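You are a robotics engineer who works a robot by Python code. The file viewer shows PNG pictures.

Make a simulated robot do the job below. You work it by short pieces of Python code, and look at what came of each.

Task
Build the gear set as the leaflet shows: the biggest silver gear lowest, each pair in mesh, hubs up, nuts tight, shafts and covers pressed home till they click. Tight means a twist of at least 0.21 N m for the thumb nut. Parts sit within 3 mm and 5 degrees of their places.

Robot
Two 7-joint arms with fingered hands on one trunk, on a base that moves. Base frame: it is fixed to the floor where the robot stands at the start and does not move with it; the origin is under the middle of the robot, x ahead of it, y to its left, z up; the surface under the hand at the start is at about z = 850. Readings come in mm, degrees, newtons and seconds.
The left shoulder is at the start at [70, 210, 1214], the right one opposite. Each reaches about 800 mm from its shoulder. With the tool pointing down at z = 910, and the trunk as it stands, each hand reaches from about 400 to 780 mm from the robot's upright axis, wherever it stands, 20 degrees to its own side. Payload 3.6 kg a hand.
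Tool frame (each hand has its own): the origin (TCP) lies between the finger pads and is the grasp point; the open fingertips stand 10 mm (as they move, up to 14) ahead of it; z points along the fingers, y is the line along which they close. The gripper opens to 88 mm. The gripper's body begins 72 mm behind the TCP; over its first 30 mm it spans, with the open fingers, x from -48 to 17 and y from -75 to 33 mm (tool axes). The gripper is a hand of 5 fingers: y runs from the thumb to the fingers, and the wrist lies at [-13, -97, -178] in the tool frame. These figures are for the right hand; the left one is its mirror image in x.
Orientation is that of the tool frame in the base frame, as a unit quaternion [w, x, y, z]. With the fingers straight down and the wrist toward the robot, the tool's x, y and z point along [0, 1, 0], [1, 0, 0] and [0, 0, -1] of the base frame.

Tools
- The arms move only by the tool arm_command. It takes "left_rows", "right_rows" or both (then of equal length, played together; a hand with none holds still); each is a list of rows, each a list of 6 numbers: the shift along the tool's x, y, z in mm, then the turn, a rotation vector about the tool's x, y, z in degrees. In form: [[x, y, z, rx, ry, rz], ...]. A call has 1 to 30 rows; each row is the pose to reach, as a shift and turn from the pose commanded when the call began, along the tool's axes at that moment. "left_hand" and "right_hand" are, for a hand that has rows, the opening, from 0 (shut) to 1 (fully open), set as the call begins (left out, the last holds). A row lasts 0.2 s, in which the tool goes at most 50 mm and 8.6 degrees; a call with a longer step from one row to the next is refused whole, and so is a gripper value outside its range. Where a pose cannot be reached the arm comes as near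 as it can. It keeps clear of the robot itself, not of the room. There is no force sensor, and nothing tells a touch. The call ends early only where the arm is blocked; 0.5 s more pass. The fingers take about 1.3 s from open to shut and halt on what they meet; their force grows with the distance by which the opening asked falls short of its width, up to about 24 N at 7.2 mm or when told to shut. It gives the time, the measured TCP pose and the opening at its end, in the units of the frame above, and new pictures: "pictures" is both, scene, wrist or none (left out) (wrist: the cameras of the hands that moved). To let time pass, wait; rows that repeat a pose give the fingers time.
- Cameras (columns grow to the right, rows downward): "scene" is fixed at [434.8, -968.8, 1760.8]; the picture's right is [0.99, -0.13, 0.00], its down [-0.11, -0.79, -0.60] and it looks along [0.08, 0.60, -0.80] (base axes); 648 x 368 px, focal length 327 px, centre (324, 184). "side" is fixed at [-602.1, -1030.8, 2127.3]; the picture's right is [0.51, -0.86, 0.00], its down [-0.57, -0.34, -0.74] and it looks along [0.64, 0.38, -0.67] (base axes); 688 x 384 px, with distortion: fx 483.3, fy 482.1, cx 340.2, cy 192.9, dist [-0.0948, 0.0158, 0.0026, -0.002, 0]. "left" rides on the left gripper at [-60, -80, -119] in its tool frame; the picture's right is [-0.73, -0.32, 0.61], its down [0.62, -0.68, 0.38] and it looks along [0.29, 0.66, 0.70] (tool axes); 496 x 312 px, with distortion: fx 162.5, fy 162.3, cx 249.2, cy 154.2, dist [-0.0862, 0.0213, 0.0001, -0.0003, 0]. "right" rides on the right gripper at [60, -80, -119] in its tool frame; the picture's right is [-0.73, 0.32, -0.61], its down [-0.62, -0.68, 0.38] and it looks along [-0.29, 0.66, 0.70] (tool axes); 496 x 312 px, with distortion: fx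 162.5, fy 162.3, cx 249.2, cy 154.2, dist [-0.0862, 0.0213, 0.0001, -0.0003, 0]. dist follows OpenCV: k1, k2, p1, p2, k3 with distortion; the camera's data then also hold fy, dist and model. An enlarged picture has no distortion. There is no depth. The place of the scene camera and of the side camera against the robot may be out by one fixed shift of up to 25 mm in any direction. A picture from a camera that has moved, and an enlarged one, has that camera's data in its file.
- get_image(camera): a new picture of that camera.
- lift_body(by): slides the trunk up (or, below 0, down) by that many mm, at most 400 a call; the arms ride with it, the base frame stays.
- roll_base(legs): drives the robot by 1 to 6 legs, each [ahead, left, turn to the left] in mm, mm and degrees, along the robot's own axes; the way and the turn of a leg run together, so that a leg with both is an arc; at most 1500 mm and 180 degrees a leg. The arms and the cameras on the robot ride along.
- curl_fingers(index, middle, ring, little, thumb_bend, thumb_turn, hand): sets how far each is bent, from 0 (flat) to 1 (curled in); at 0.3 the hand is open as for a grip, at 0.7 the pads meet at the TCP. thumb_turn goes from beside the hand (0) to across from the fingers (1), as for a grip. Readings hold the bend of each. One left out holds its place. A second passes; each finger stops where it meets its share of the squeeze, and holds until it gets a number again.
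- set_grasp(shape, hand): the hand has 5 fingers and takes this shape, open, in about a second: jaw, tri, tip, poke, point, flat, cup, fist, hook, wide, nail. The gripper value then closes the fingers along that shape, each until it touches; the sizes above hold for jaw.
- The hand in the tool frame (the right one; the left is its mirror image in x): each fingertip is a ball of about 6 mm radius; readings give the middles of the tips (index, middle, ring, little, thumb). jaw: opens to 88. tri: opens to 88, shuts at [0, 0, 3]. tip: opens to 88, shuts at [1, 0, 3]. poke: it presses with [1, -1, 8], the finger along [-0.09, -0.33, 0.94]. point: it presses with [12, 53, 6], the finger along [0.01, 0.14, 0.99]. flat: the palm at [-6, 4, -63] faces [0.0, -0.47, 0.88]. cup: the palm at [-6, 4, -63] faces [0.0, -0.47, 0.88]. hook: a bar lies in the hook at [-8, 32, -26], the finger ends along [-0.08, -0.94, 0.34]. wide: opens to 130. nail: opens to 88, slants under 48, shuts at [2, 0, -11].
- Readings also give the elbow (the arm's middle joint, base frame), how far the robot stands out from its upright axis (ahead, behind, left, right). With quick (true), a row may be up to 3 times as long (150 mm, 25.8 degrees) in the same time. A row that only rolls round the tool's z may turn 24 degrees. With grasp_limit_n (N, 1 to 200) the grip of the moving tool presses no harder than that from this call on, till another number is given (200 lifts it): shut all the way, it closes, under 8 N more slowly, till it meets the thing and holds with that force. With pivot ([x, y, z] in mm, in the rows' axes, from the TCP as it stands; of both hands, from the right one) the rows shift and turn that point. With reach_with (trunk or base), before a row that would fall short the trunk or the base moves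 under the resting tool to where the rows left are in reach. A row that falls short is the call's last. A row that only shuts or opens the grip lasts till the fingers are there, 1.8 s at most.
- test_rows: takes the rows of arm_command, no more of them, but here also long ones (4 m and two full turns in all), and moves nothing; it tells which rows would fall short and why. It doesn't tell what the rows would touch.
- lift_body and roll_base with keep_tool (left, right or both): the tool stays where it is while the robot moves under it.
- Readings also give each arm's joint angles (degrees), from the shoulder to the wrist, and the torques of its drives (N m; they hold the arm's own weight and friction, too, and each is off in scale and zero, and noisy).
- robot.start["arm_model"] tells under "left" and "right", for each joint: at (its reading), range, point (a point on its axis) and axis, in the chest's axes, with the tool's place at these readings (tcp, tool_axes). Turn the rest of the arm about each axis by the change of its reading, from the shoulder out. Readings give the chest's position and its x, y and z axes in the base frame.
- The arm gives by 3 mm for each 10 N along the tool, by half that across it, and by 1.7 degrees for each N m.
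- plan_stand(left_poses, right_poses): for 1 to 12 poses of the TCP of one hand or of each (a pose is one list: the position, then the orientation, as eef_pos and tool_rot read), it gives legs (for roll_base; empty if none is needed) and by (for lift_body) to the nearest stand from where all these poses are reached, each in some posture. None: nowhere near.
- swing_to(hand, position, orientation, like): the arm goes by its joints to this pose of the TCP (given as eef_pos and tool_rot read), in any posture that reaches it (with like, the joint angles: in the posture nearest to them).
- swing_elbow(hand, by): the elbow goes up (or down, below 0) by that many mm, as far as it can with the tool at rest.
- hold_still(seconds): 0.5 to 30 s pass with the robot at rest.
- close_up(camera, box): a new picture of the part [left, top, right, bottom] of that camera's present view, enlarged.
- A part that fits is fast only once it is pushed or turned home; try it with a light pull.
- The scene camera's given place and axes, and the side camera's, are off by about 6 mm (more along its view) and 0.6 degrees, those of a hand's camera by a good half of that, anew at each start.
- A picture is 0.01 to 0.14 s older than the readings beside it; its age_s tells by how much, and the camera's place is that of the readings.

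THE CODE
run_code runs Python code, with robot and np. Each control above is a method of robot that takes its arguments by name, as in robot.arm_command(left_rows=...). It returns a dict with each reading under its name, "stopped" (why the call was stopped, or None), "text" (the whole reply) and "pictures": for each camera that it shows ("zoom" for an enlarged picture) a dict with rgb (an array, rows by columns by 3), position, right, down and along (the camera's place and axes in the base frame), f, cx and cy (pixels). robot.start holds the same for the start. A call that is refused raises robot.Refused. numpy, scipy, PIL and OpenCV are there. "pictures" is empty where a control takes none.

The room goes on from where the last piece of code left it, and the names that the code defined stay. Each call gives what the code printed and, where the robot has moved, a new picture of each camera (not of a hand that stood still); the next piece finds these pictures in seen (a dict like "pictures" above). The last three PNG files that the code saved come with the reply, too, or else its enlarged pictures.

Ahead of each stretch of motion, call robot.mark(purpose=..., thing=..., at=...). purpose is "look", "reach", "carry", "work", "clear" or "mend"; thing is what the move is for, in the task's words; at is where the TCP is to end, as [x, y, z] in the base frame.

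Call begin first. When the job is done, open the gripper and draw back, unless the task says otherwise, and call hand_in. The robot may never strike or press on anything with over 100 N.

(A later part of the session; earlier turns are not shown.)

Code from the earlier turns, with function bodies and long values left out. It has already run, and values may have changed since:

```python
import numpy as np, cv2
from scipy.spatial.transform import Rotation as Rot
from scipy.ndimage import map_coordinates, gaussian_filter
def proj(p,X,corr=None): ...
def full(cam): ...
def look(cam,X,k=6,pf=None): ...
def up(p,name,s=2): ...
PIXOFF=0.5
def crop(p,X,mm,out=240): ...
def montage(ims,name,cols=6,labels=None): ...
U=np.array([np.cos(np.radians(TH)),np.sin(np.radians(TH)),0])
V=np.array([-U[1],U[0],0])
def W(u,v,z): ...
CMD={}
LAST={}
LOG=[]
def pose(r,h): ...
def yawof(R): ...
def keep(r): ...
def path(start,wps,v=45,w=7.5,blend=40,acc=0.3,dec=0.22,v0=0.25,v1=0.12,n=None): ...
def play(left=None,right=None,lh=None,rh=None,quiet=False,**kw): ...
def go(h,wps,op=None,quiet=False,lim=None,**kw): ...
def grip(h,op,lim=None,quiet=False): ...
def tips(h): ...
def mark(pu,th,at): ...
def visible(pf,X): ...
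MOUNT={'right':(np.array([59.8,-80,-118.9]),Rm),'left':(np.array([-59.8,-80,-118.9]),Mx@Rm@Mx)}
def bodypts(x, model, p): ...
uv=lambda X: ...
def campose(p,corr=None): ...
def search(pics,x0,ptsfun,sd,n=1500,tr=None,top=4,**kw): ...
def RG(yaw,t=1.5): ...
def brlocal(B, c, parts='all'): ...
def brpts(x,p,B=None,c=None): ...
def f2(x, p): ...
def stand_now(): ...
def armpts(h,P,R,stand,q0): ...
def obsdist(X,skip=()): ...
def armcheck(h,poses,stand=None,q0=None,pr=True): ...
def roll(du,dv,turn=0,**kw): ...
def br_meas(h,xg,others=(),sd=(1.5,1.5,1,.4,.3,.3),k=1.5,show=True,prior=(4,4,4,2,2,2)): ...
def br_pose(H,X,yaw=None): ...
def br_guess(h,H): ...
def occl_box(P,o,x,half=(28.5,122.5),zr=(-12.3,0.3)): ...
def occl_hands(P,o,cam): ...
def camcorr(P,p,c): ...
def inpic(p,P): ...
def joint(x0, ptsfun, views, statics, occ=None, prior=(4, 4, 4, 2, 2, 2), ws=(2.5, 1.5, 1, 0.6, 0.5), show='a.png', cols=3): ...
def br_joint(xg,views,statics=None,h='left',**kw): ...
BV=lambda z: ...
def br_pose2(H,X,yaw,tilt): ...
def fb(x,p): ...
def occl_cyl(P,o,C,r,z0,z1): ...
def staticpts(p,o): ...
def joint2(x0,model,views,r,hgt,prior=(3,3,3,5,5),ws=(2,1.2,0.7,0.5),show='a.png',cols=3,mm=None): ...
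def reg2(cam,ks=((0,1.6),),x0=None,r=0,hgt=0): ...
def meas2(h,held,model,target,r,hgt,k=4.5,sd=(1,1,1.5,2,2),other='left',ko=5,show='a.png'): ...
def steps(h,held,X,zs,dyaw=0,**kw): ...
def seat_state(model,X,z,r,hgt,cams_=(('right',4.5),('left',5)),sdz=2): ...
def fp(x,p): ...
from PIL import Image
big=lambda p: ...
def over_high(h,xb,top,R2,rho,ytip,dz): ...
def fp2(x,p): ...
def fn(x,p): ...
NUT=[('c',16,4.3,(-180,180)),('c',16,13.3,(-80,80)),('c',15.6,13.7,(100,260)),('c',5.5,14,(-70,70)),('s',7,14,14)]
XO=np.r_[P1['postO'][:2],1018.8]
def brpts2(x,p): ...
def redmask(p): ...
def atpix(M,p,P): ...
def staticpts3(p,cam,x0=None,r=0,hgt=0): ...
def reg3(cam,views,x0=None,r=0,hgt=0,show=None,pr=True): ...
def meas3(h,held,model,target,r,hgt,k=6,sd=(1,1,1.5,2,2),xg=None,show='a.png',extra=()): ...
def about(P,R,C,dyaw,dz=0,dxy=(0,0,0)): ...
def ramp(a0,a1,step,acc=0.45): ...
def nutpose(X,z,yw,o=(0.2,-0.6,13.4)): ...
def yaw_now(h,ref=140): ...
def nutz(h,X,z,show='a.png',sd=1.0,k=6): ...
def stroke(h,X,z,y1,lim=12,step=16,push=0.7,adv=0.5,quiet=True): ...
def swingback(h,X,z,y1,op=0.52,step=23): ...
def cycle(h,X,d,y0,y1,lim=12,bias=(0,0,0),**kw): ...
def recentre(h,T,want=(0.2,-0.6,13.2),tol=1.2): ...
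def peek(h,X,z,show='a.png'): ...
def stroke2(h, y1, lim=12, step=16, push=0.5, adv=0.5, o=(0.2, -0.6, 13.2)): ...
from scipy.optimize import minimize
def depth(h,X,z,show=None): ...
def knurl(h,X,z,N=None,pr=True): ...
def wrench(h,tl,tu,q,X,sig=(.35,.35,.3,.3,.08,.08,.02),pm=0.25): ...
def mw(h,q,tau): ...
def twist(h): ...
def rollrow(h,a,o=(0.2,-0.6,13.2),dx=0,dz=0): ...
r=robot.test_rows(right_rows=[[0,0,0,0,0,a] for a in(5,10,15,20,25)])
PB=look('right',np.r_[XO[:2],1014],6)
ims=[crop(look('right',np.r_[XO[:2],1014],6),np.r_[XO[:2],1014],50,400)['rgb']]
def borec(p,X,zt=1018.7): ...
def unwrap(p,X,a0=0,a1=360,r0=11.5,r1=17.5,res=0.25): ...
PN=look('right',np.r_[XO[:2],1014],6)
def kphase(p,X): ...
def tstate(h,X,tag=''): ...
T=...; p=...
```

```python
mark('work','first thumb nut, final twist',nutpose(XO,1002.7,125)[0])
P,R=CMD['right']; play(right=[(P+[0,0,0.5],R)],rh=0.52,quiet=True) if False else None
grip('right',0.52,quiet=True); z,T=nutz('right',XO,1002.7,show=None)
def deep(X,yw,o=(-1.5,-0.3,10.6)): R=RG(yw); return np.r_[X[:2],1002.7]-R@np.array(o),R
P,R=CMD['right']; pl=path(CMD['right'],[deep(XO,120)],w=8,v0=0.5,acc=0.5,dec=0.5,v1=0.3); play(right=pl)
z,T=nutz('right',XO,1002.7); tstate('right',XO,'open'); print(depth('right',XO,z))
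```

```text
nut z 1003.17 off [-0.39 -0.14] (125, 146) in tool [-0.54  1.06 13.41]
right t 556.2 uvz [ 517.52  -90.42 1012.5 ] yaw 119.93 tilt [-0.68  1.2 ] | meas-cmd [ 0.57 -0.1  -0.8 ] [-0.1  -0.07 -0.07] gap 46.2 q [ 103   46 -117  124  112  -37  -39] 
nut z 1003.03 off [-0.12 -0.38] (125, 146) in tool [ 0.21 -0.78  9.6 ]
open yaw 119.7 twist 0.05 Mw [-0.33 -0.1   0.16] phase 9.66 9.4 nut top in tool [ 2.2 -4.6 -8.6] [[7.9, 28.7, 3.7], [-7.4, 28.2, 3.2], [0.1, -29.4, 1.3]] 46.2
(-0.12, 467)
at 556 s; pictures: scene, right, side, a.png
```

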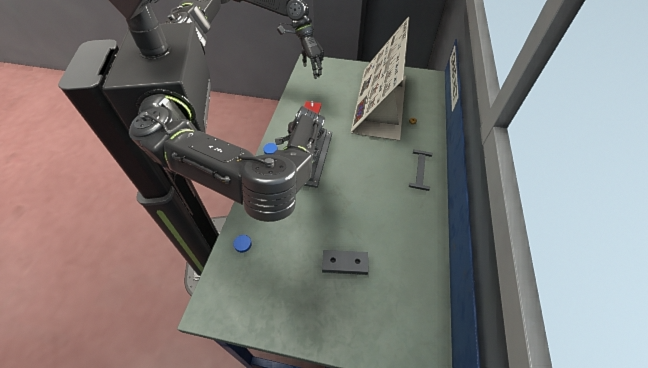

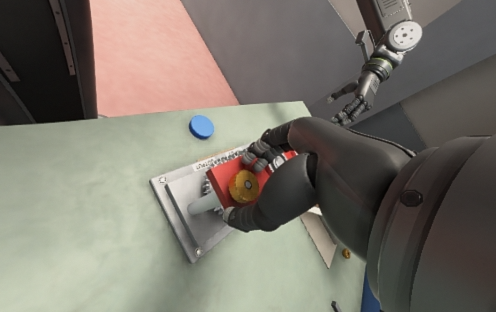

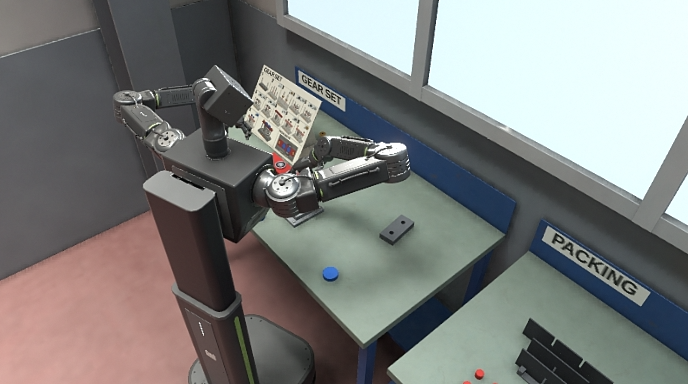

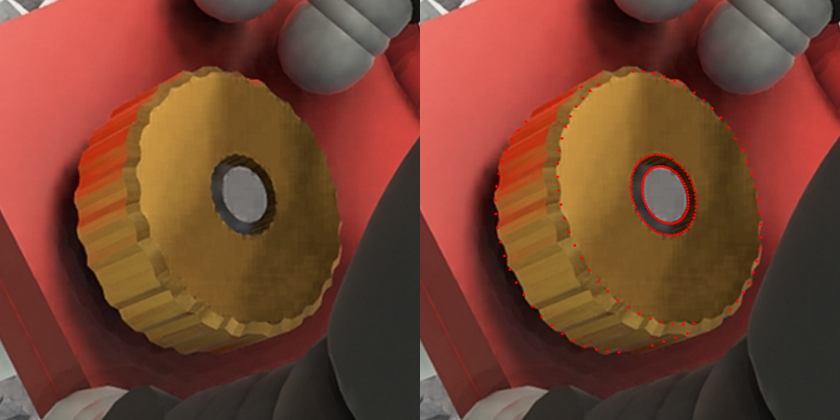

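```python
def tstate(h,X,tag='',z=1002.7):
    p=look(h,np.r_[X[:2],1014],6); ph,am,c=kphase(p,X); o,Rc=campose(p); Rt=Rc@MOUNT[h][1].T
    x,q=search([p],c-[0,0,16],lambda x,p:bodypts(np.r_[x,0,0],NUT,p),[.01,.01,.01],n=40,prior=[5,5,5],tr=lambda d: c-[0,0,16]+(c-o)/np.linalg.norm(c-o)*d[0]*250)
    T=Rt.T@(x-(o-Rt@MOUNT[h][0])); tw,M=twist(h)
    print(tag,'yaw %.1f'%yawof(Rt),'twist %.2f'%tw,'Mw',M.round(2),'phase',ph,'nut',T.round(1),tips(h)[[0,1,4]].tolist(),LAST[h+'_finger_gap']); return tw,ph,T,p
tw,ph,T,p=tstate('right',XO,'open')
play(right=[rollrow('right',0,dx=1.3,dz=-0.3)],quiet=True)
grip('right',0,lim=200,quiet=True); tw,ph,T,p=tstate('right',XO,'closed')
for i in range(6):
    t=tips('right'); dx=float(np.clip(T[0]-t[4,0]*0.8+0.4,0,1.2))
    play(right=[rollrow('right',5,dx=dx,o=T)],quiet=True); tw,ph,T,p=tstate('right',XO,'dx %.1f'%dx)
    if tw>0.36 or T[2]>13 or LAST['right_finger_gap']<13: break
up(p,'a.png',1)
```

```text
open yaw 119.7 twist 0.05 Mw [-0.33 -0.1   0.16] phase 9.69 nut [ 1.7 -4.5  8.4] [[7.9, 28.7, 3.7], [-7.4, 28.2, 3.2], [0.1, -29.4, 1.3]] 46.2
closed yaw 119.7 twist -0.07 Mw [-0.68 -0.23  0.15] phase 9.43 nut [-3.9  1.1 16. ] [[7.8, 14.7, 2.7], [-7.7, 16.5, 3.5], [-0.4, -17.2, 1.1]] 19.4
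dx 0.0 yaw 114.9 twist 0.06 Mw [-1.14 -1.19  0.88] phase 9.64 nut [-4.6  0.8 15.9] [[7.7, 12.0, 3.4], [-7.0, 16.3, 2.3], [-0.8, -17.1, 2.0]] 16.9
at 559 s; pictures: scene, right, side, a.png
```

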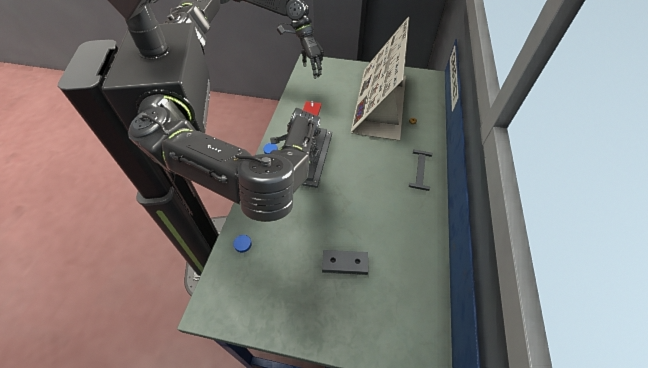

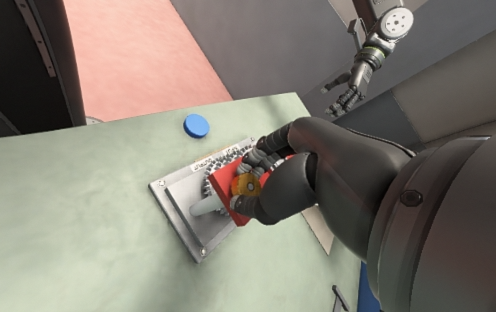

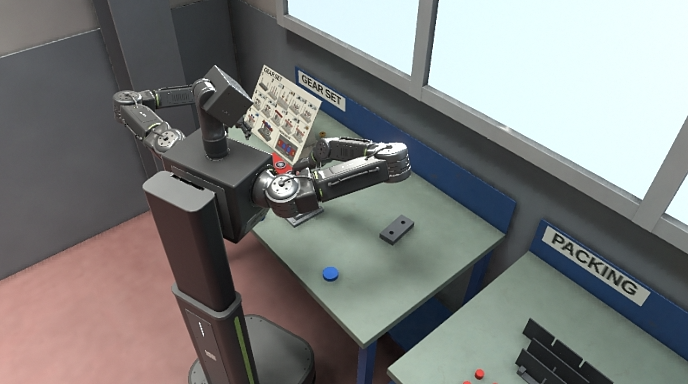

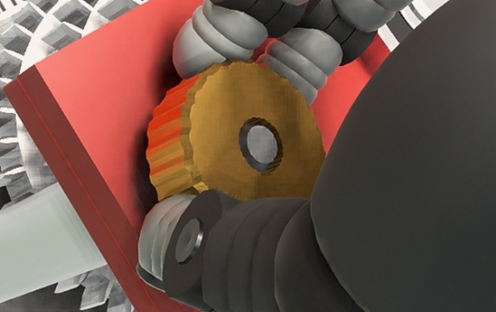

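```python
def tstate(h,X,tag=''):
    p=look(h,np.r_[X[:2],1014],6); ph,am,c=kphase(p,X); tw,M=twist(h); t=tips(h); xn=t[0,1]-t[1,1]+(t[0,0]+t[1,0])/2
    print(tag,'yaw %.1f'%yawof(pose(LAST,h)[1]),'twist %.2f'%tw,'Mw',M.round(2),'phase',ph,'nut x %.1f'%xn,t[[0,1,4]].tolist(),LAST[h+'_finger_gap'],LAST[h+'_joint torques'][4:]); return tw,ph,xn,p
xn=-4
for i in range(5):
    t=tips('right'); dx=float(np.clip(xn-t[4,0]*0.8,-0.5,1.0))
    play(right=[rollrow('right',6,dx=dx,o=(-2,-0.5,10))],quiet=True); tw,ph,xn,p=tstate('right',XO,'dx %.1f'%dx)
    if tw>0.36 or LAST['right_finger_gap']<13: break
up(p,'a.png',1)
```

```text
dx -0.5 yaw 109.5 twist 0.08 Mw [-1.12 -1.23  0.92] phase 10.05 nut x -4.3 [[7.7, 12.0, 3.4], [-6.5, 16.9, 3.2], [-2.3, -17.6, 2.1]] 16.6 [-0.52, 1.58, 0.0]
dx -0.5 yaw 103.6 twist 0.20 Mw [-1.31 -1.41  1.16] phase 9.15 nut x -6.9 [[8.5, 11.2, 3.1], [-11.6, 16.5, 2.7], [-2.3, -17.6, 2.1]] 16.2 [-0.7, 1.5, 0.08]
dx -0.5 yaw 97.7 twist 0.19 Mw [-1.59 -0.78  0.8 ] phase 8.76 nut x -3.6 [[9.3, 11.9, 3.6], [-10.9, 14.7, 3.2], [-1.9, -17.4, 1.7]] 16.5 [-0.5, 1.41, 0.17]
dx -0.5 yaw 91.5 twist 0.17 Mw [ 2.35 -1.53  0.95] phase 9.37 nut x -3.7 [[5.0, 8.8, 3.4], [-10.7, 9.7, 2.0], [11.0, 7.4, -5.3]] 10.0 [-0.52, -2.86, -0.16]
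at 562 s; pictures: scene, right, side, a.png
```

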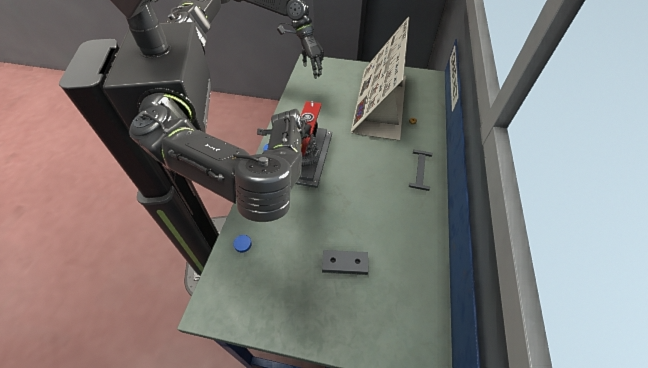

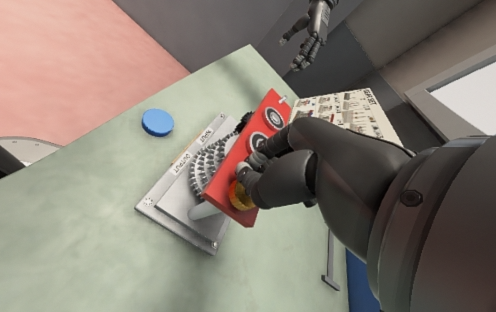

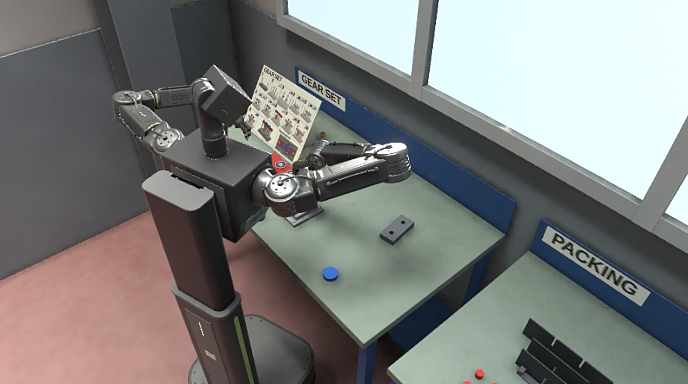

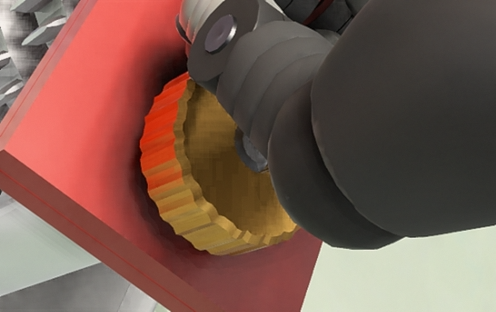

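```python
c=CMD['right']; print('cmd',uv(c[0]),'meas',uv(pose(LAST,'right')[0]),LAST['right_bend'],LAST['right_joint torques'],LAST['right_joint angles'])
z,T=nutz('right',XO,1002.7,show=None); CMD['right']=c
montage([look('scene',XO,6)['rgb'],look('left',XO-[0,0,30],6)['rgb'] if visible(full('left'),XO-[0,0,30]) else look('side',XO,6)['rgb'],look('right',XO,3)['rgb']],'a.png',2)
for h,c_,m in LOG[-14:]: print(h,uv(m[0]).round(1),'meas-cmd tool',(c_[1].T@(m[0]-c_[0])).round(1),np.degrees(Rot.from_matrix(c_[1].T@m[1]).as_rotvec()).round(2))
```

```text
cmd [ 518.67  -88.54 1012.95] meas [ 513.9  -84.7 1013.1] [0.68, 0.67, 1.0, 1.0, 0.73, 0.96] [11.67, 3.57, 3.23, -3.73, -0.52, -2.86, -0.16] [105.9, 47.7, -120.6, 134.6, 69.7, -32.0, 23.1]
nut z 1002.87 off [-0.01 -0.17] (71, 146) in tool [-3.66 -6.04 10.71]
right [ 518.9  -89.9 1015.8] meas-cmd tool [0.2 1.  0.9] [ 0.17 -0.18 -0.08]
right [ 518.5  -89.9 1015.8] meas-cmd tool [0.7 1.  0.9] [ 0.06 -0.06 -0.07]
right [ 519.2  -90.9 1016. ] meas-cmd tool [-1.2  0.1  0.7] [-0.04  0.07 -0.21]
right [ 517.   -85.3 1015.6] meas-cmd tool [1.3 5.  1.1] [ 0.05  0.02 -0.14]
right [ 520.3  -85.  1016.4] meas-cmd tool [-0.7  6.3  0.3] [-0.22 -0.01 -0.04]
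right [ 517.7  -90.9 1016.7] meas-cmd tool [-0.4 -0.1 -0. ] [-0.01 -0.09 -0.04]
right [ 517.5  -90.4 1012.5] meas-cmd tool [-0.4 -0.4  0.8] [ 0.12 -0.01  0.07]
right [ 517.2  -91.3 1013.2] meas-cmd tool [ 0.4 -1.2 -0.3] [-0.15 -0.25 -0.15]
right [ 516.5  -92.  1013.4] meas-cmd tool [ 1.4 -1.4 -0.5] [-0.15 -0.25 -0.15]
right [ 515.2  -91.9 1012.7] meas-cmd tool [ 2.3 -1.3  0.2] [-0.41 -0.2  -0.21]
right [ 514.9  -91.9 1012.7] meas-cmd tool [ 3.  -1.7  0.3] [-0.44 -0.23 -0.6 ]
right [ 514.6  -91.8 1012.7] meas-cmd tool [ 3.6 -2.   0.3] [-0.35 -0.04 -0.75]
right [ 515.8  -90.3 1013.1] meas-cmd tool [ 2.5 -1.2 -0.1] [-0.64 -0.28 -0.78]
right [ 513.9  -84.7 1013.1] meas-cmd tool [ 4.7  3.9 -0. ] [-0.59 -0.32 -0.65]
at 562 s; pictures: a.png
```

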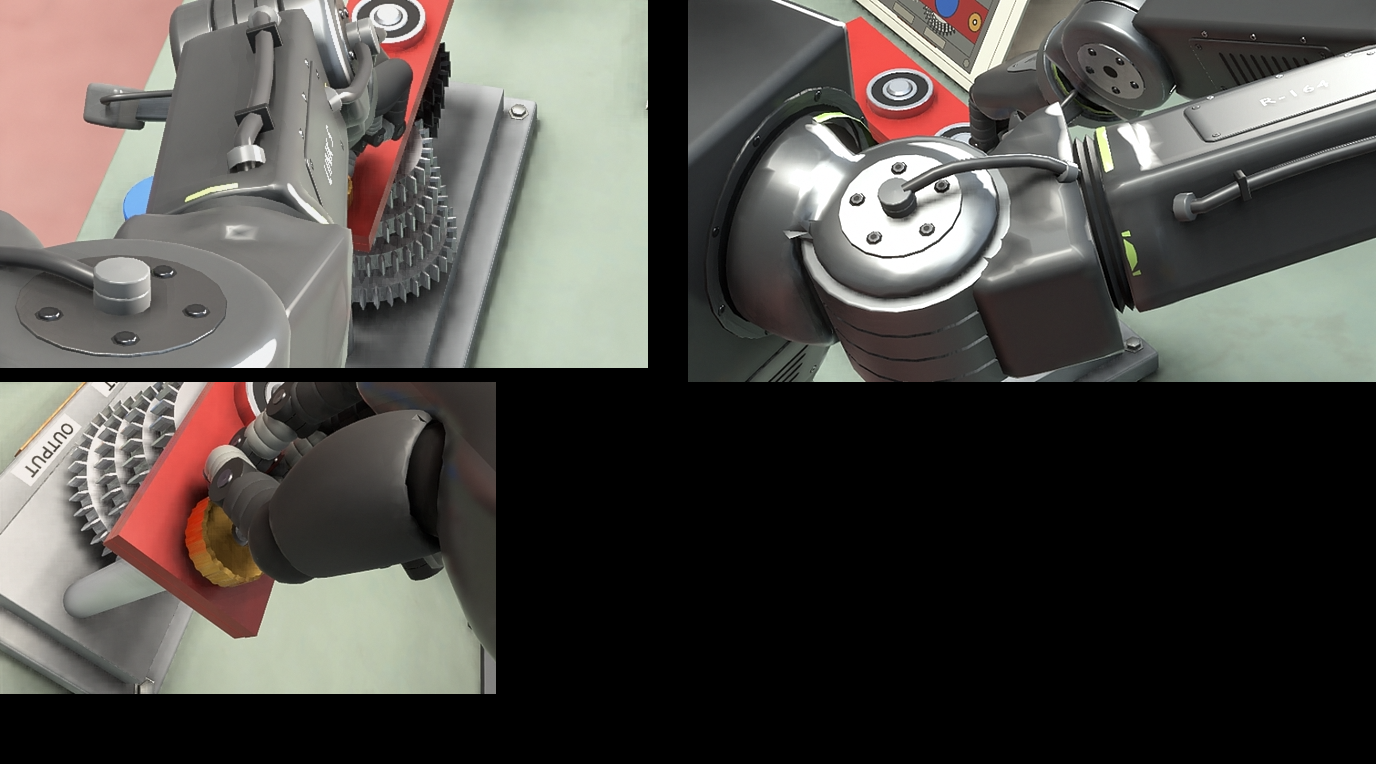

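```python
tl=LAST['right_joint torques']; ql=LAST['right_joint angles']
grip('right',0.52,quiet=True); w=wrench('right',tl,LAST['right_joint torques'],ql,np.r_[XO[:2],1011]); print('F tool',(pose(LAST,'right')[1].T@w[:3]).round(1))
z,T=nutz('right',XO,1002.7,show=None); tstate('right',XO,'open')
pl=path(CMD['right'],[deep(XO,120,(0.0,-0.5,11.2))],w=8,v0=0.5,acc=0.5,dec=0.5,v1=0.3); play(right=pl,quiet=True)
z,T=nutz('right',XO,1002.7,show='a.png'); tstate('right',XO,'open')
```

```text
F [-4.06 27.39  6.24] M [-0.26  0.25  0.23] sd Mz 0.115 resid [-0.98  0.75  0.59  0.26 -0.06 -0.01  0.  ] J7 [-0.04  0.01  0.    0.19  0.6  -0.78]
F tool [12.5 24.9 -5.4]
nut z 1002.87 off [ 0.03 -0.12] (76, 146) in tool [ -8.07 -11.65  15.22]
open yaw 91.2 twist 0.26 Mw [ 6.99 -4.14  2.27] phase 11.13 nut x -0.8 [[6.8, 29.1, 3.9], [-8.2, 29.2, 3.0], [7.3, 2.5, -3.6]] 39.7 [-1.35, -8.28, -0.68]
nut z 1001.05 off [-0.82  0.37] (56, 146) in tool [-1.28 -0.52  9.73]
open yaw 119.8 twist 0.11 Mw [ 8.48 -1.07  0.19] phase 1.54 nut x -0.8 [[6.8, 29.1, 3.9], [-8.2, 29.2, 3.0], [5.8, 13.7, -8.5]] 29.9 [-4.25, -5.74, -0.49]
at 571 s; pictures: scene, right, side, a.png
```

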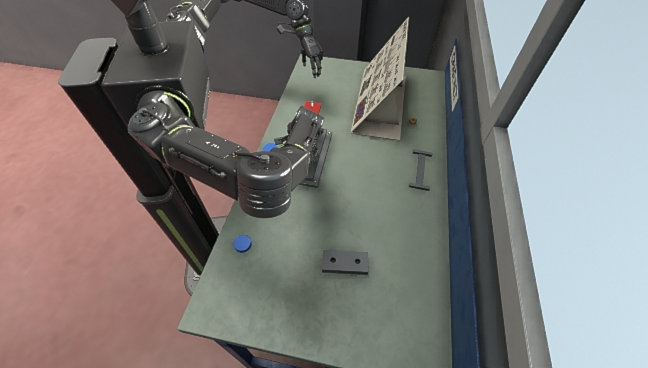

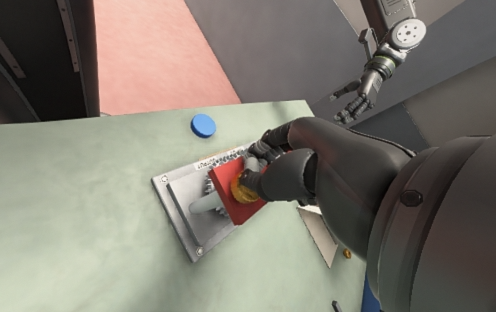

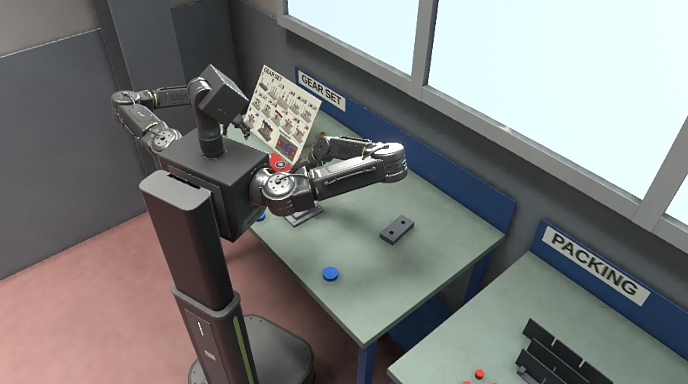

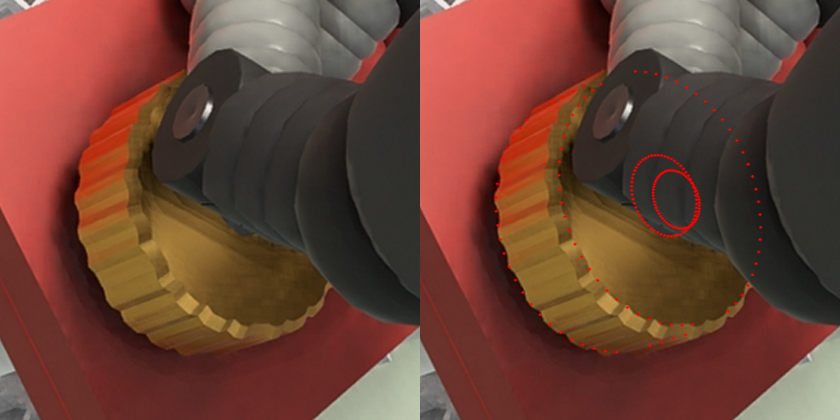

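```python
P,R=CMD['right']; d=W(-8,10.5,0)
mark('mend','first thumb nut, unhook the thumb',P+d+[0,0,22])
play(right=[(P+d*0.6+[0,0,3],R),(P+d+[0,0,10],R),(P+d+[0,0,18],R),(P+d+[0,0,23],R),(P+d+[0,0,24],R)])
print(tips('right')[[0,1,4]].tolist(),LAST['right_joint torques'])
z,T=nutz('right',XO,1002.7,show='a.png'); tstate('right',XO,'open'); print(depth('right',XO,z))
```

```text
right t 573.3 uvz [ 517.44  -89.6  1033.1 ] yaw 119.93 tilt [-0.49  0.78] | meas-cmd [  9.3  -10.57  -1.68] [0.   0.11 0.12] gap 46.9 q [ 105   46 -115  125  114  -40  -38] 
[[8.1, 29.0, 3.9], [-8.2, 29.2, 3.0], [-0.5, -30.5, 1.9]] [11.74, -0.5, 5.8, 0.15, 0.11, 0.51, 0.07]
nut z 1001.65 off [-0.24  0.65] (122, 146) in tool [ 0.09 -0.51 29.78]
open yaw 120.2 twist 0.04 Mw [-0.46 -0.15  0.2 ] phase 10.42 nut x -0.2 [[8.1, 29.0, 3.9], [-8.2, 29.2, 3.0], [-0.5, -30.5, 1.9]] 46.9 [0.11, 0.51, 0.07]
(-0.1, 612)
at 573 s; pictures: scene, right, left, side, a.png
```

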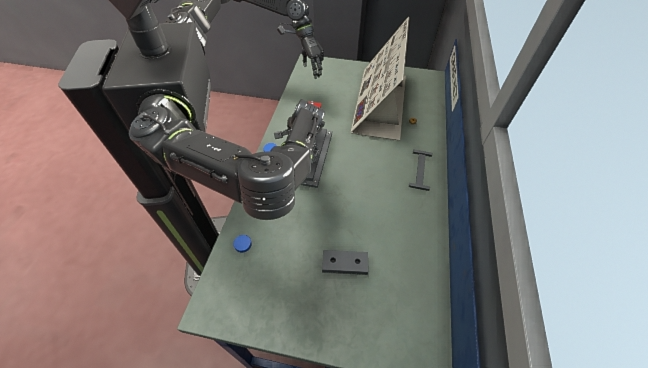

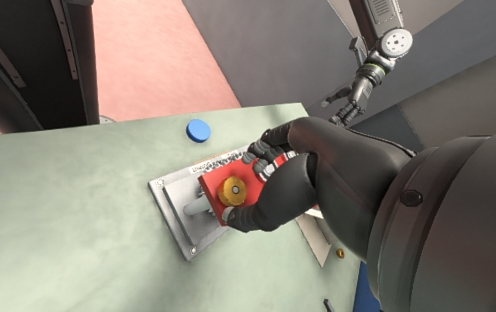

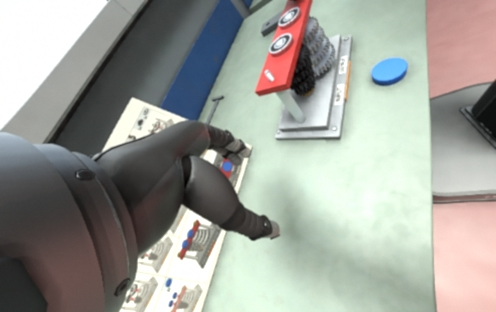

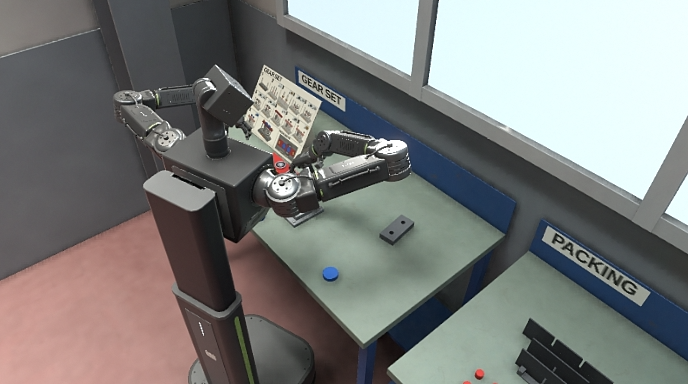

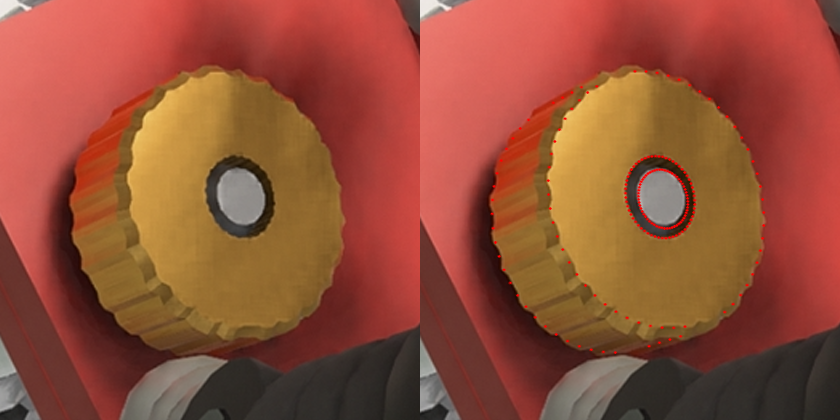

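```python
mark('work','first thumb nut, final twist',deep(XO,120)[0])
go('right',[deep(XO,120,(0.5,-0.5,11.2))],v=9,quiet=True)
z,T=nutz('right',XO,1002.7,show=None); tstate('right',XO,'open')
recentre('right',T,(0.5,-0.5,11.0),tol=1.3)
grip('right',0,lim=200,quiet=True); tstate('right',XO,'closed')
def rollrow(h,a,o=(0.2,-0.6,13.2),dx=0,dz=0,dy=0):
    P,R=CMD[h]; R2=R@Rot.from_rotvec([0,0,np.radians(a)]).as_matrix(); return (P+R@np.array(o)-R2@np.array(o)+R2@np.array([dx,dy,dz]),R2)
def lag(h): c=CMD[h]; m=pose(LAST,h); print('    meas-cmd',(c[1].T@(m[0]-c[0])).round(1),np.degrees(Rot.from_matrix(c[1].T@m[1]).as_rotvec()).round(2))
lag('right')
play(right=[rollrow('right',3,dy=-2.5,o=(0.5,-0.5,11)),rollrow('right',7,dy=-4.5,o=(0.5,-0.5,11))],quiet=True); tw,ph,xn,p=tstate('right',XO); lag('right')
up(p,'a.png',1)
```

```text
nut z 1003.04 off [-0.12 -0.34] (125, 146) in tool [ 0.35 -0.39 11.78]
open yaw 119.6 twist 0.01 Mw [-0.46 -0.18  0.18] phase 10.24 nut x -0.2 [[8.1, 29.0, 3.9], [-8.2, 29.2, 3.0], [-0.5, -30.5, 1.9]] 46.9 [0.09, 0.52, 0.04]
closed yaw 119.7 twist -0.03 Mw [-0.66 -0.31  0.23] phase 10.35 nut x -2.3 [[6.9, 15.1, 3.0], [-8.4, 16.6, 3.5], [0.7, -17.9, 2.6]] 19.2 [0.07, 0.76, 0.0]
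    meas-cmd [ 1.8 -0.7 -0.5] [-0.53 -0.38 -0.14]
 yaw 112.8 twist 0.07 Mw [ 0.57 -0.5   0.37] phase 10.37 nut x -2.0 [[8.0, 15.9, 4.5], [-9.5, 17.2, 3.2], [-1.5, -15.9, 1.9]] 18.7 [-0.44, -0.2, -0.01]
    meas-cmd [1.5 1.9 0.2] [-0.79 -0.47 -0.26]
at 578 s; pictures: scene, right, side, a.png
```

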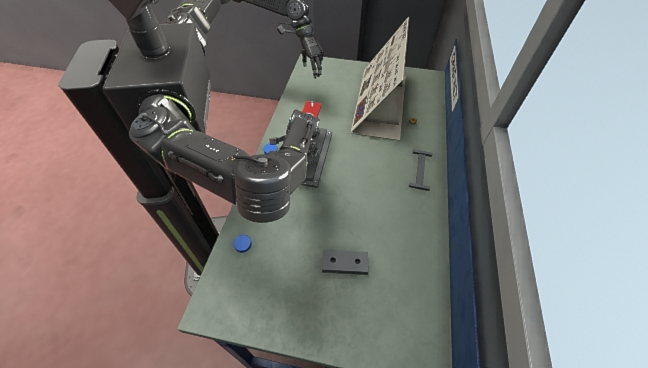

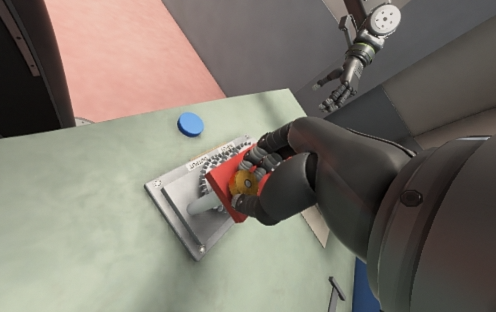

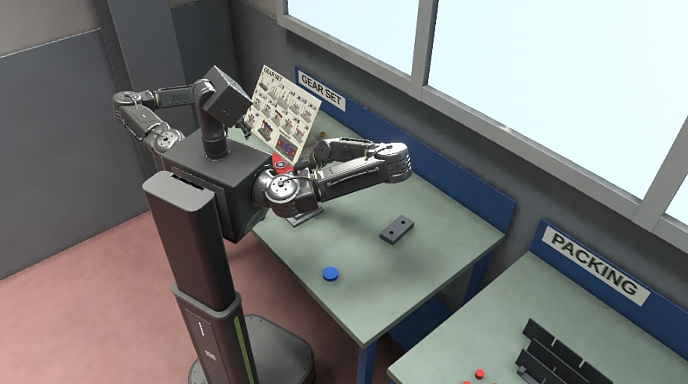

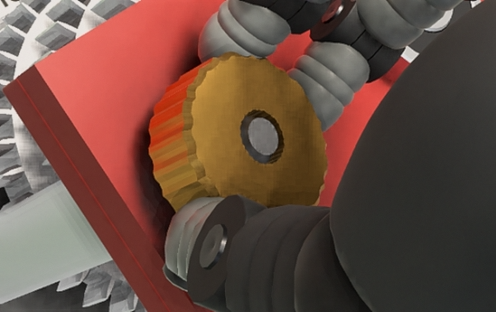

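```python
for i,(a,dy) in enumerate([(7,-2.5),(7,-1.0),(7,0)]):
    t=tips('right'); dx=float(np.clip((xn-0.5*t[4,0]-0.3)*0.6,-1.2,0.8))
    play(right=[rollrow('right',a,dx=dx,dy=dy,o=(0.5,2+2*i,11))],quiet=True); tw,ph,xn,p=tstate('right',XO,'dx %.1f'%dx); lag('right')
    if tw>0.36 or LAST['right_finger_gap']<13: break
up(p,'a.png',1)
```

```text
dx -1.0 yaw 105.9 twist 0.19 Mw [ 1.4  -1.13  0.81] phase 10.62 nut x -1.4 [[7.6, 17.1, 4.9], [-8.4, 18.1, 4.0], [-3.1, -15.4, 1.7]] 18.0 [-0.83, -0.97, -0.04]
    meas-cmd [ 1.4  3.  -0.3] [-0.82 -0.41 -0.38]
dx -0.1 yaw 99.2 twist 0.17 Mw [ 1.51 -0.95  0.67] phase 10.07 nut x 1.0 [[8.9, 18.8, 4.4], [-13.1, 15.7, 3.6], [-3.5, -12.7, 0.8]] 18.4 [-0.56, -1.53, -0.04]
    meas-cmd [ 1.1  3.4 -0.1] [-0.73 -0.25 -0.61]
dx 0.8 yaw 91.5 twist -0.11 Mw [ 1.24  2.75 -1.79] phase 10.16 nut x 10.0 [[4.2, 20.7, 4.3], [-8.0, 8.8, 1.5], [1.9, -11.5, 1.3]] 18.4 [1.94, -0.07, 0.22]
    meas-cmd [-8.5  3.5  0.8] [-1.09 -0.74  0.02]
at 580 s; pictures: scene, right, side, a.png
```

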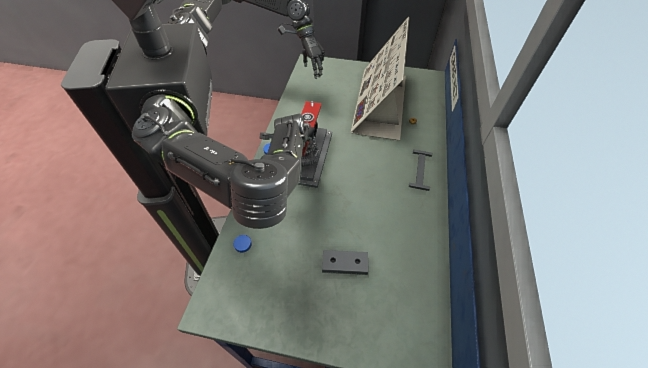

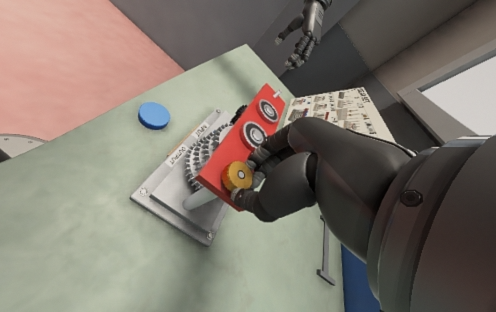

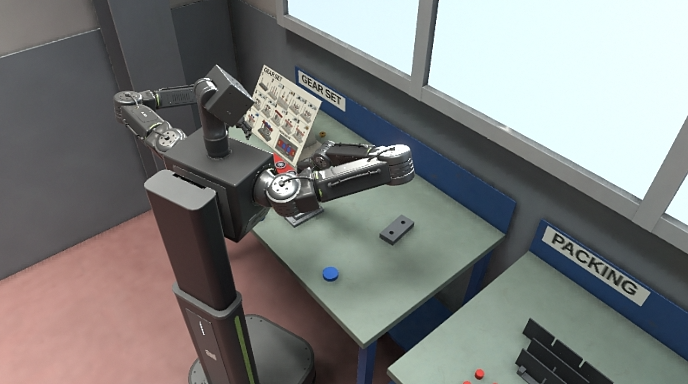

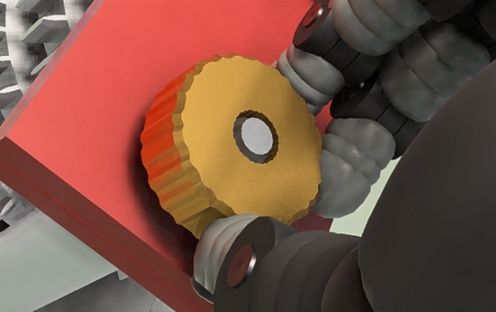

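```python
P,R=CMD['right']; play(right=[(P+R@np.array([0,4,0]),R),(P+R@np.array([0,8,-1]),R)],rh=0.56,quiet=True)
print(tips('right')[[0,1,4]].tolist(),LAST['right_bend'],LAST['right_joint torques'])
z,T=nutz('right',XO,1002.7,show='a.png'); tstate('right',XO,'open'); print(depth('right',XO,z))
```

```text
[[7.7, 29.5, 2.8], [-6.3, 30.8, 3.6], [0.3, -31.8, 1.9]] [0.48, 0.47, 0.95, 0.97, 0.47, 1.0] [10.21, -2.12, 4.93, 0.24, 0.0, 0.64, 0.03]
nut z 1003.79 off [-0.42 -0.92] (129, 146) in tool [ 4.25 -0.76 12.39]
open yaw 92.0 twist -0.07 Mw [-0.62  0.16 -0.08] phase 10.59 nut x -0.6 [[7.7, 29.5, 2.8], [-6.3, 30.8, 3.6], [0.3, -31.8, 1.9]] 49.2 [0.0, 0.64, 0.03]
(-0.1, 852)
at 582 s; pictures: scene, right, side, a.png
```

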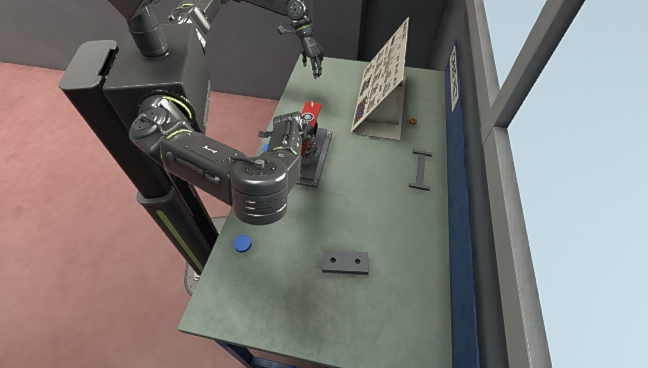

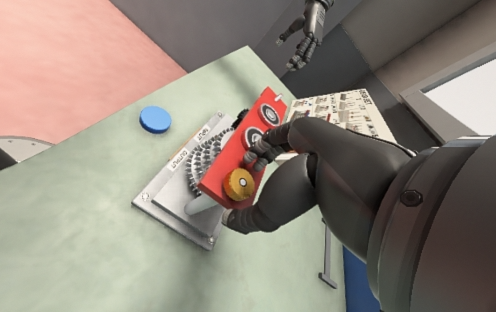

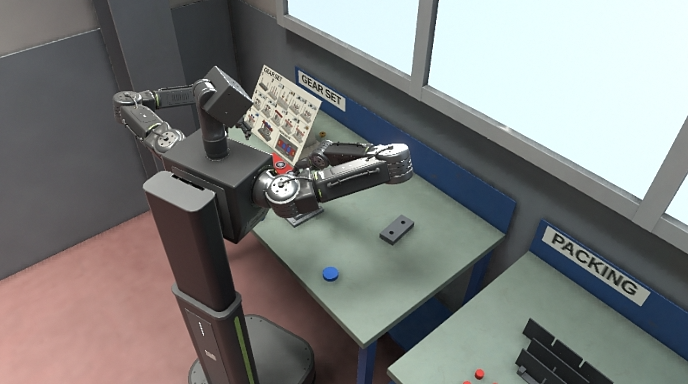

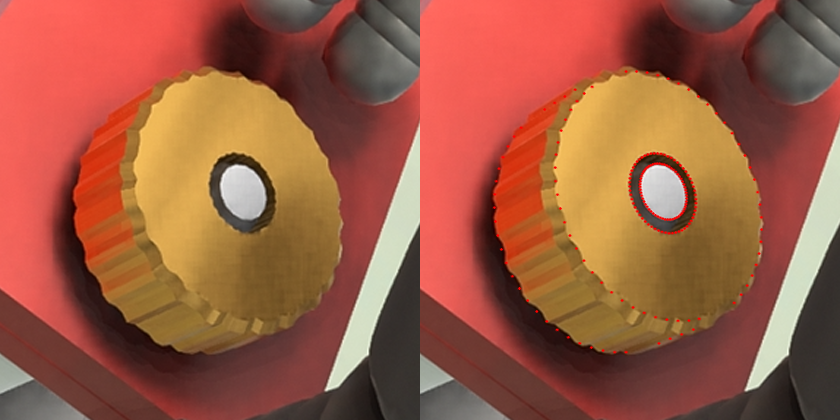

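```python
pl=path(CMD['right'],[deep(XO,124,(-0.3,-0.5,11.2))],w=8,v0=0.5,acc=0.5,dec=0.5,v1=0.3); play(right=pl,rh=0.48,quiet=True)
z,T=nutz('right',XO,1002.7,show=None); tstate('right',XO,'open'); lag('right')
recentre('right',T,(-0.3,-0.5,11.0),tol=1.5)
r=keep(robot.curl_fingers(index=0.7,middle=0.7,thumb_bend=0.7,hand='right')); print(LAST['right_bend'],LAST['right_shape']); tw,ph,xn,p=tstate('right',XO,'curled'); lag('right')
up(p,'a.png',1)
```

```text
nut z 1003.12 off [-0.13 -0.79] (126, 146) in tool [-0.49 -2.34 10.4 ]
open yaw 123.6 twist 0.03 Mw [-0.43 -0.15  0.19] phase 10.7 nut x 1.2 [[6.9, 27.2, 3.0], [-6.5, 26.2, 2.8], [0.8, -28.0, 2.3]] 41.8 [0.13, 0.47, 0.06]
    meas-cmd [0. 0. 0.] [0. 0. 0.]
[0.56, 0.56, 0.95, 0.96, 0.69, 1.0] fingers
curled yaw 123.6 twist 0.00 Mw [-1.53 -0.84  0.65] phase 11.15 nut x -3.0 [[6.7, 17.1, 5.7], [-9.9, 18.5, 6.7], [-0.2, -16.3, 5.3]] 18.9 [0.21, 1.84, 0.01]
    meas-cmd [ 2.3 -2.  -1.3] [-0.25 -0.09 -0.06]
at 587 s; pictures: scene, right, side, a.png
```

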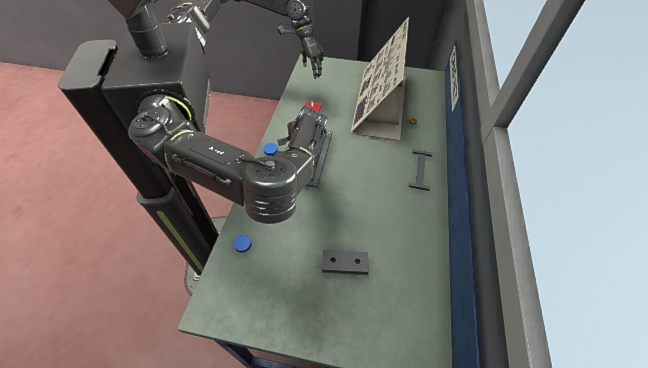

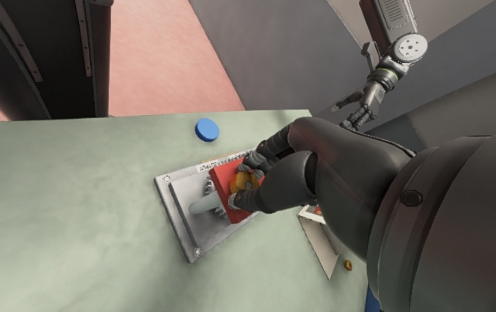

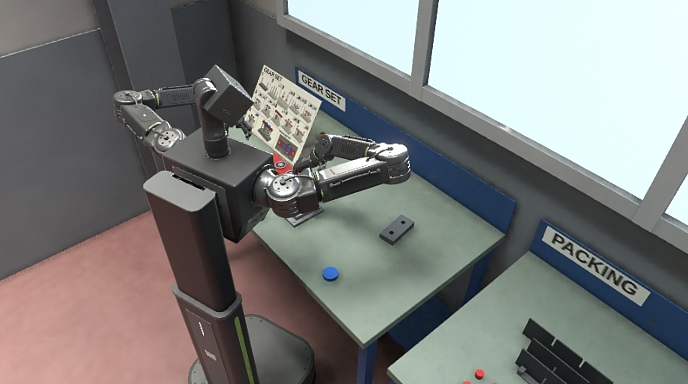

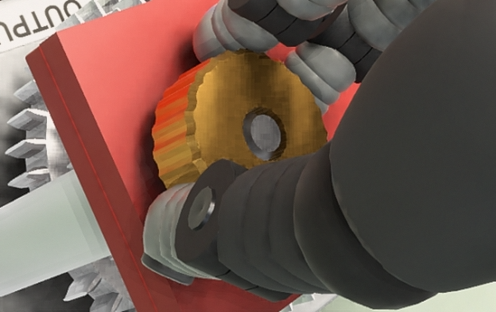

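```python
P,R=CMD['right']; B=P+R@np.array([-1.5,0,-2.2])
play(right=[(B+R@np.array([0,y,0]),R) for y in(4,8,9)],quiet=True); print(LAST['right_bend']); tstate('right',XO,'lean'); lag('right')
play(right=[(B+R@np.array([0,y,0]),R) for y in(5,2)],quiet=True); print(LAST['right_bend']); tw,ph,xn,p=tstate('right',XO,'back'); lag('right')
up(p,'a.png',1)
```

```text
[0.59, 0.6, 0.95, 0.96, 0.7, 1.0]
lean yaw 123.4 twist -0.06 Mw [-3.48 -1.63  1.19] phase 10.56 nut x -2.0 [[6.2, 14.1, 6.2], [-10.4, 14.0, 7.5], [-0.1, -20.5, 4.9]] 19.7 [0.53, 3.93, -0.03]
    meas-cmd [ 2.7 -6.6  2. ] [0.17 0.19 0.19]
[0.58, 0.63, 0.95, 0.96, 0.69, 1.0]
back yaw 123.6 twist 0.05 Mw [-0.05  0.65 -0.3 ] phase 11.33 nut x 1.3 [[6.2, 14.1, 6.2], [-9.9, 10.9, 5.8], [-16.3, -6.0, 0.3]] 16.3 [0.46, -0.45, 0.15]
    meas-cmd [-2.   0.8 -0.1] [-0.14 -0.08 -0.06]
at 589 s; pictures: scene, right, side, a.png
```

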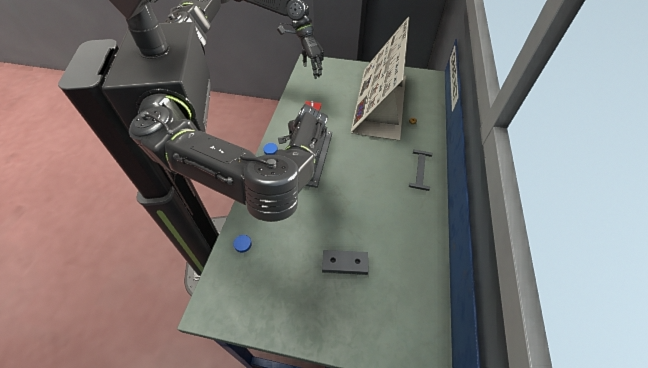

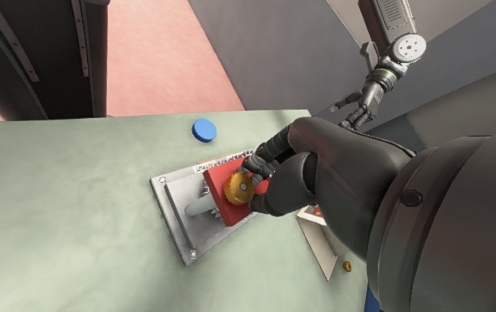

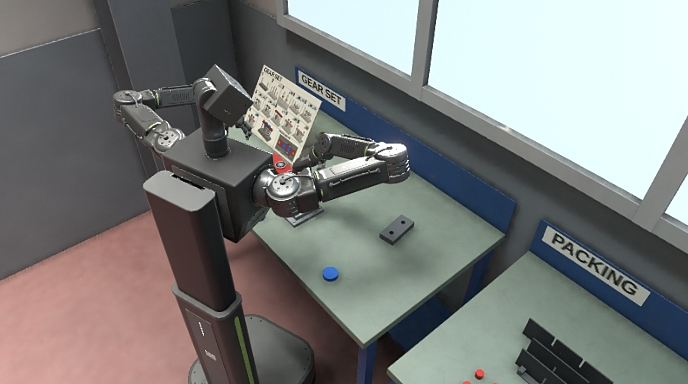

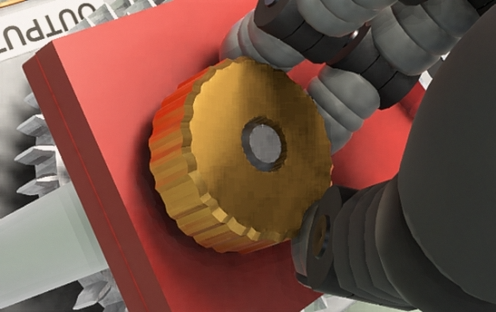

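```python
P,R=CMD['right']; play(right=[(P+R@np.array([1,-1.5,0]),R)],rh=0.5,quiet=True)
print(tips('right')[[0,1,4]].tolist(),LAST['right_bend'],LAST['right_shape'],LAST['right_joint torques'])
z,T=nutz('right',XO,1002.7,show='a.png'); tstate('right',XO,'open'); print(depth('right',XO,z))
```

```text
[[4.8, 15.7, 6.6], [-10.7, 15.1, 6.3], [-16.9, -1.7, -2.6]] [0.55, 0.6, 0.95, 0.96, 0.66, 1.0] tri [9.79, 0.7, 3.02, -0.6, -0.14, -1.12, 0.06]
nut z 1001.80 off [-0.36  0.41] (115, 146) in tool [-0.72 -1.26 13.89]
open yaw 123.5 twist 0.03 Mw [ 1.    0.49 -0.3 ] phase 10.6 nut x -2.4 [[4.8, 15.7, 6.6], [-10.7, 15.1, 6.3], [-16.9, -1.7, -2.6]] 2.9 [-0.14, -1.12, 0.06]
(-0.06, 357)
at 590 s; pictures: scene, right, side, a.png
```

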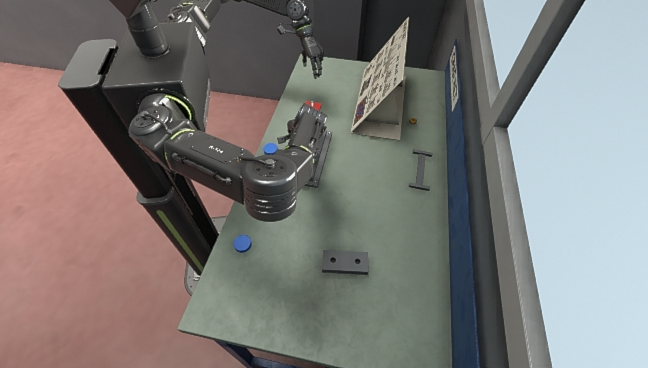

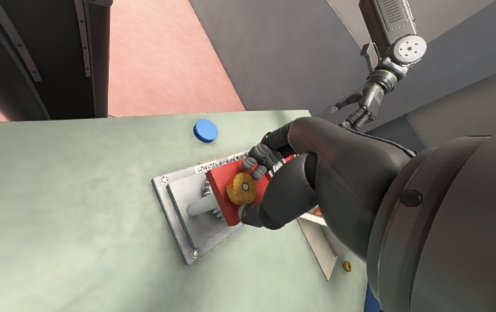

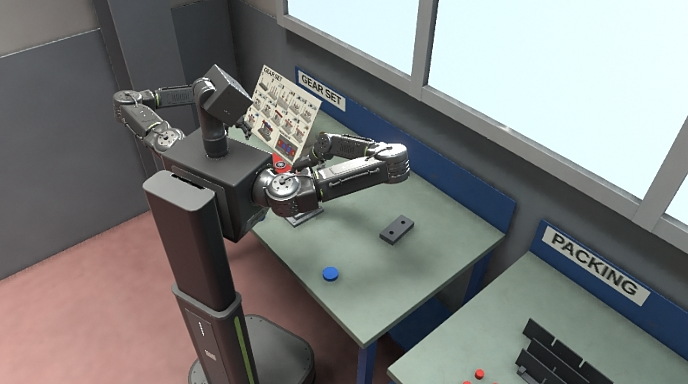

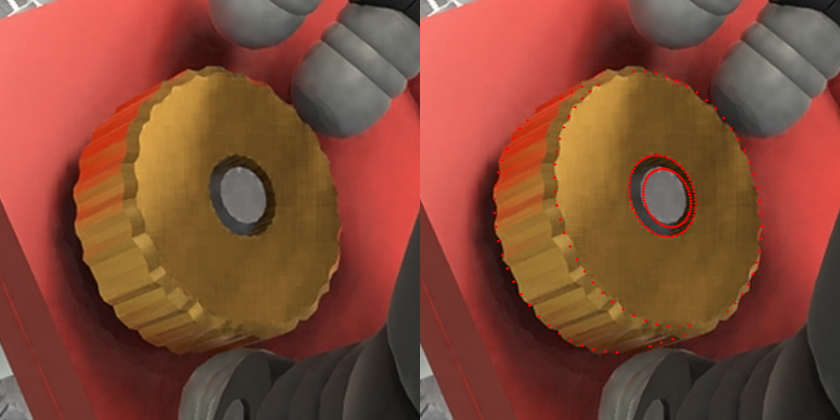

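```python
grip('right',0.5,quiet=True)
print(tips('right')[[0,1,4]].tolist(),LAST['right_bend'],LAST['right_shape'],LAST['right_joint torques'])
z,T=nutz('right',XO,1002.7,show='a.png'); tstate('right',XO,'open'); print(depth('right',XO,z))
```

```text
[[8.4, 27.5, 4.3], [-8.2, 27.5, 2.2], [-0.1, -29.3, 1.7]] [0.5, 0.5, 0.95, 0.96, 0.5, 1.0] tri [11.62, -0.51, 5.85, 0.37, 0.21, 0.4, 0.04]
nut z 1003.30 off [-0.09 -0.55] (125, 146) in tool [-1.38 -1.04 13.41]
open yaw 123.6 twist -0.01 Mw [-0.48 -0.04  0.08] phase 10.79 nut x 0.1 [[8.4, 27.5, 4.3], [-8.2, 27.5, 2.2], [-0.1, -29.3, 1.7]] 44.6 [0.21, 0.4, 0.04]
(-0.12, 404)
at 591 s; pictures: scene, right, side, a.png
```

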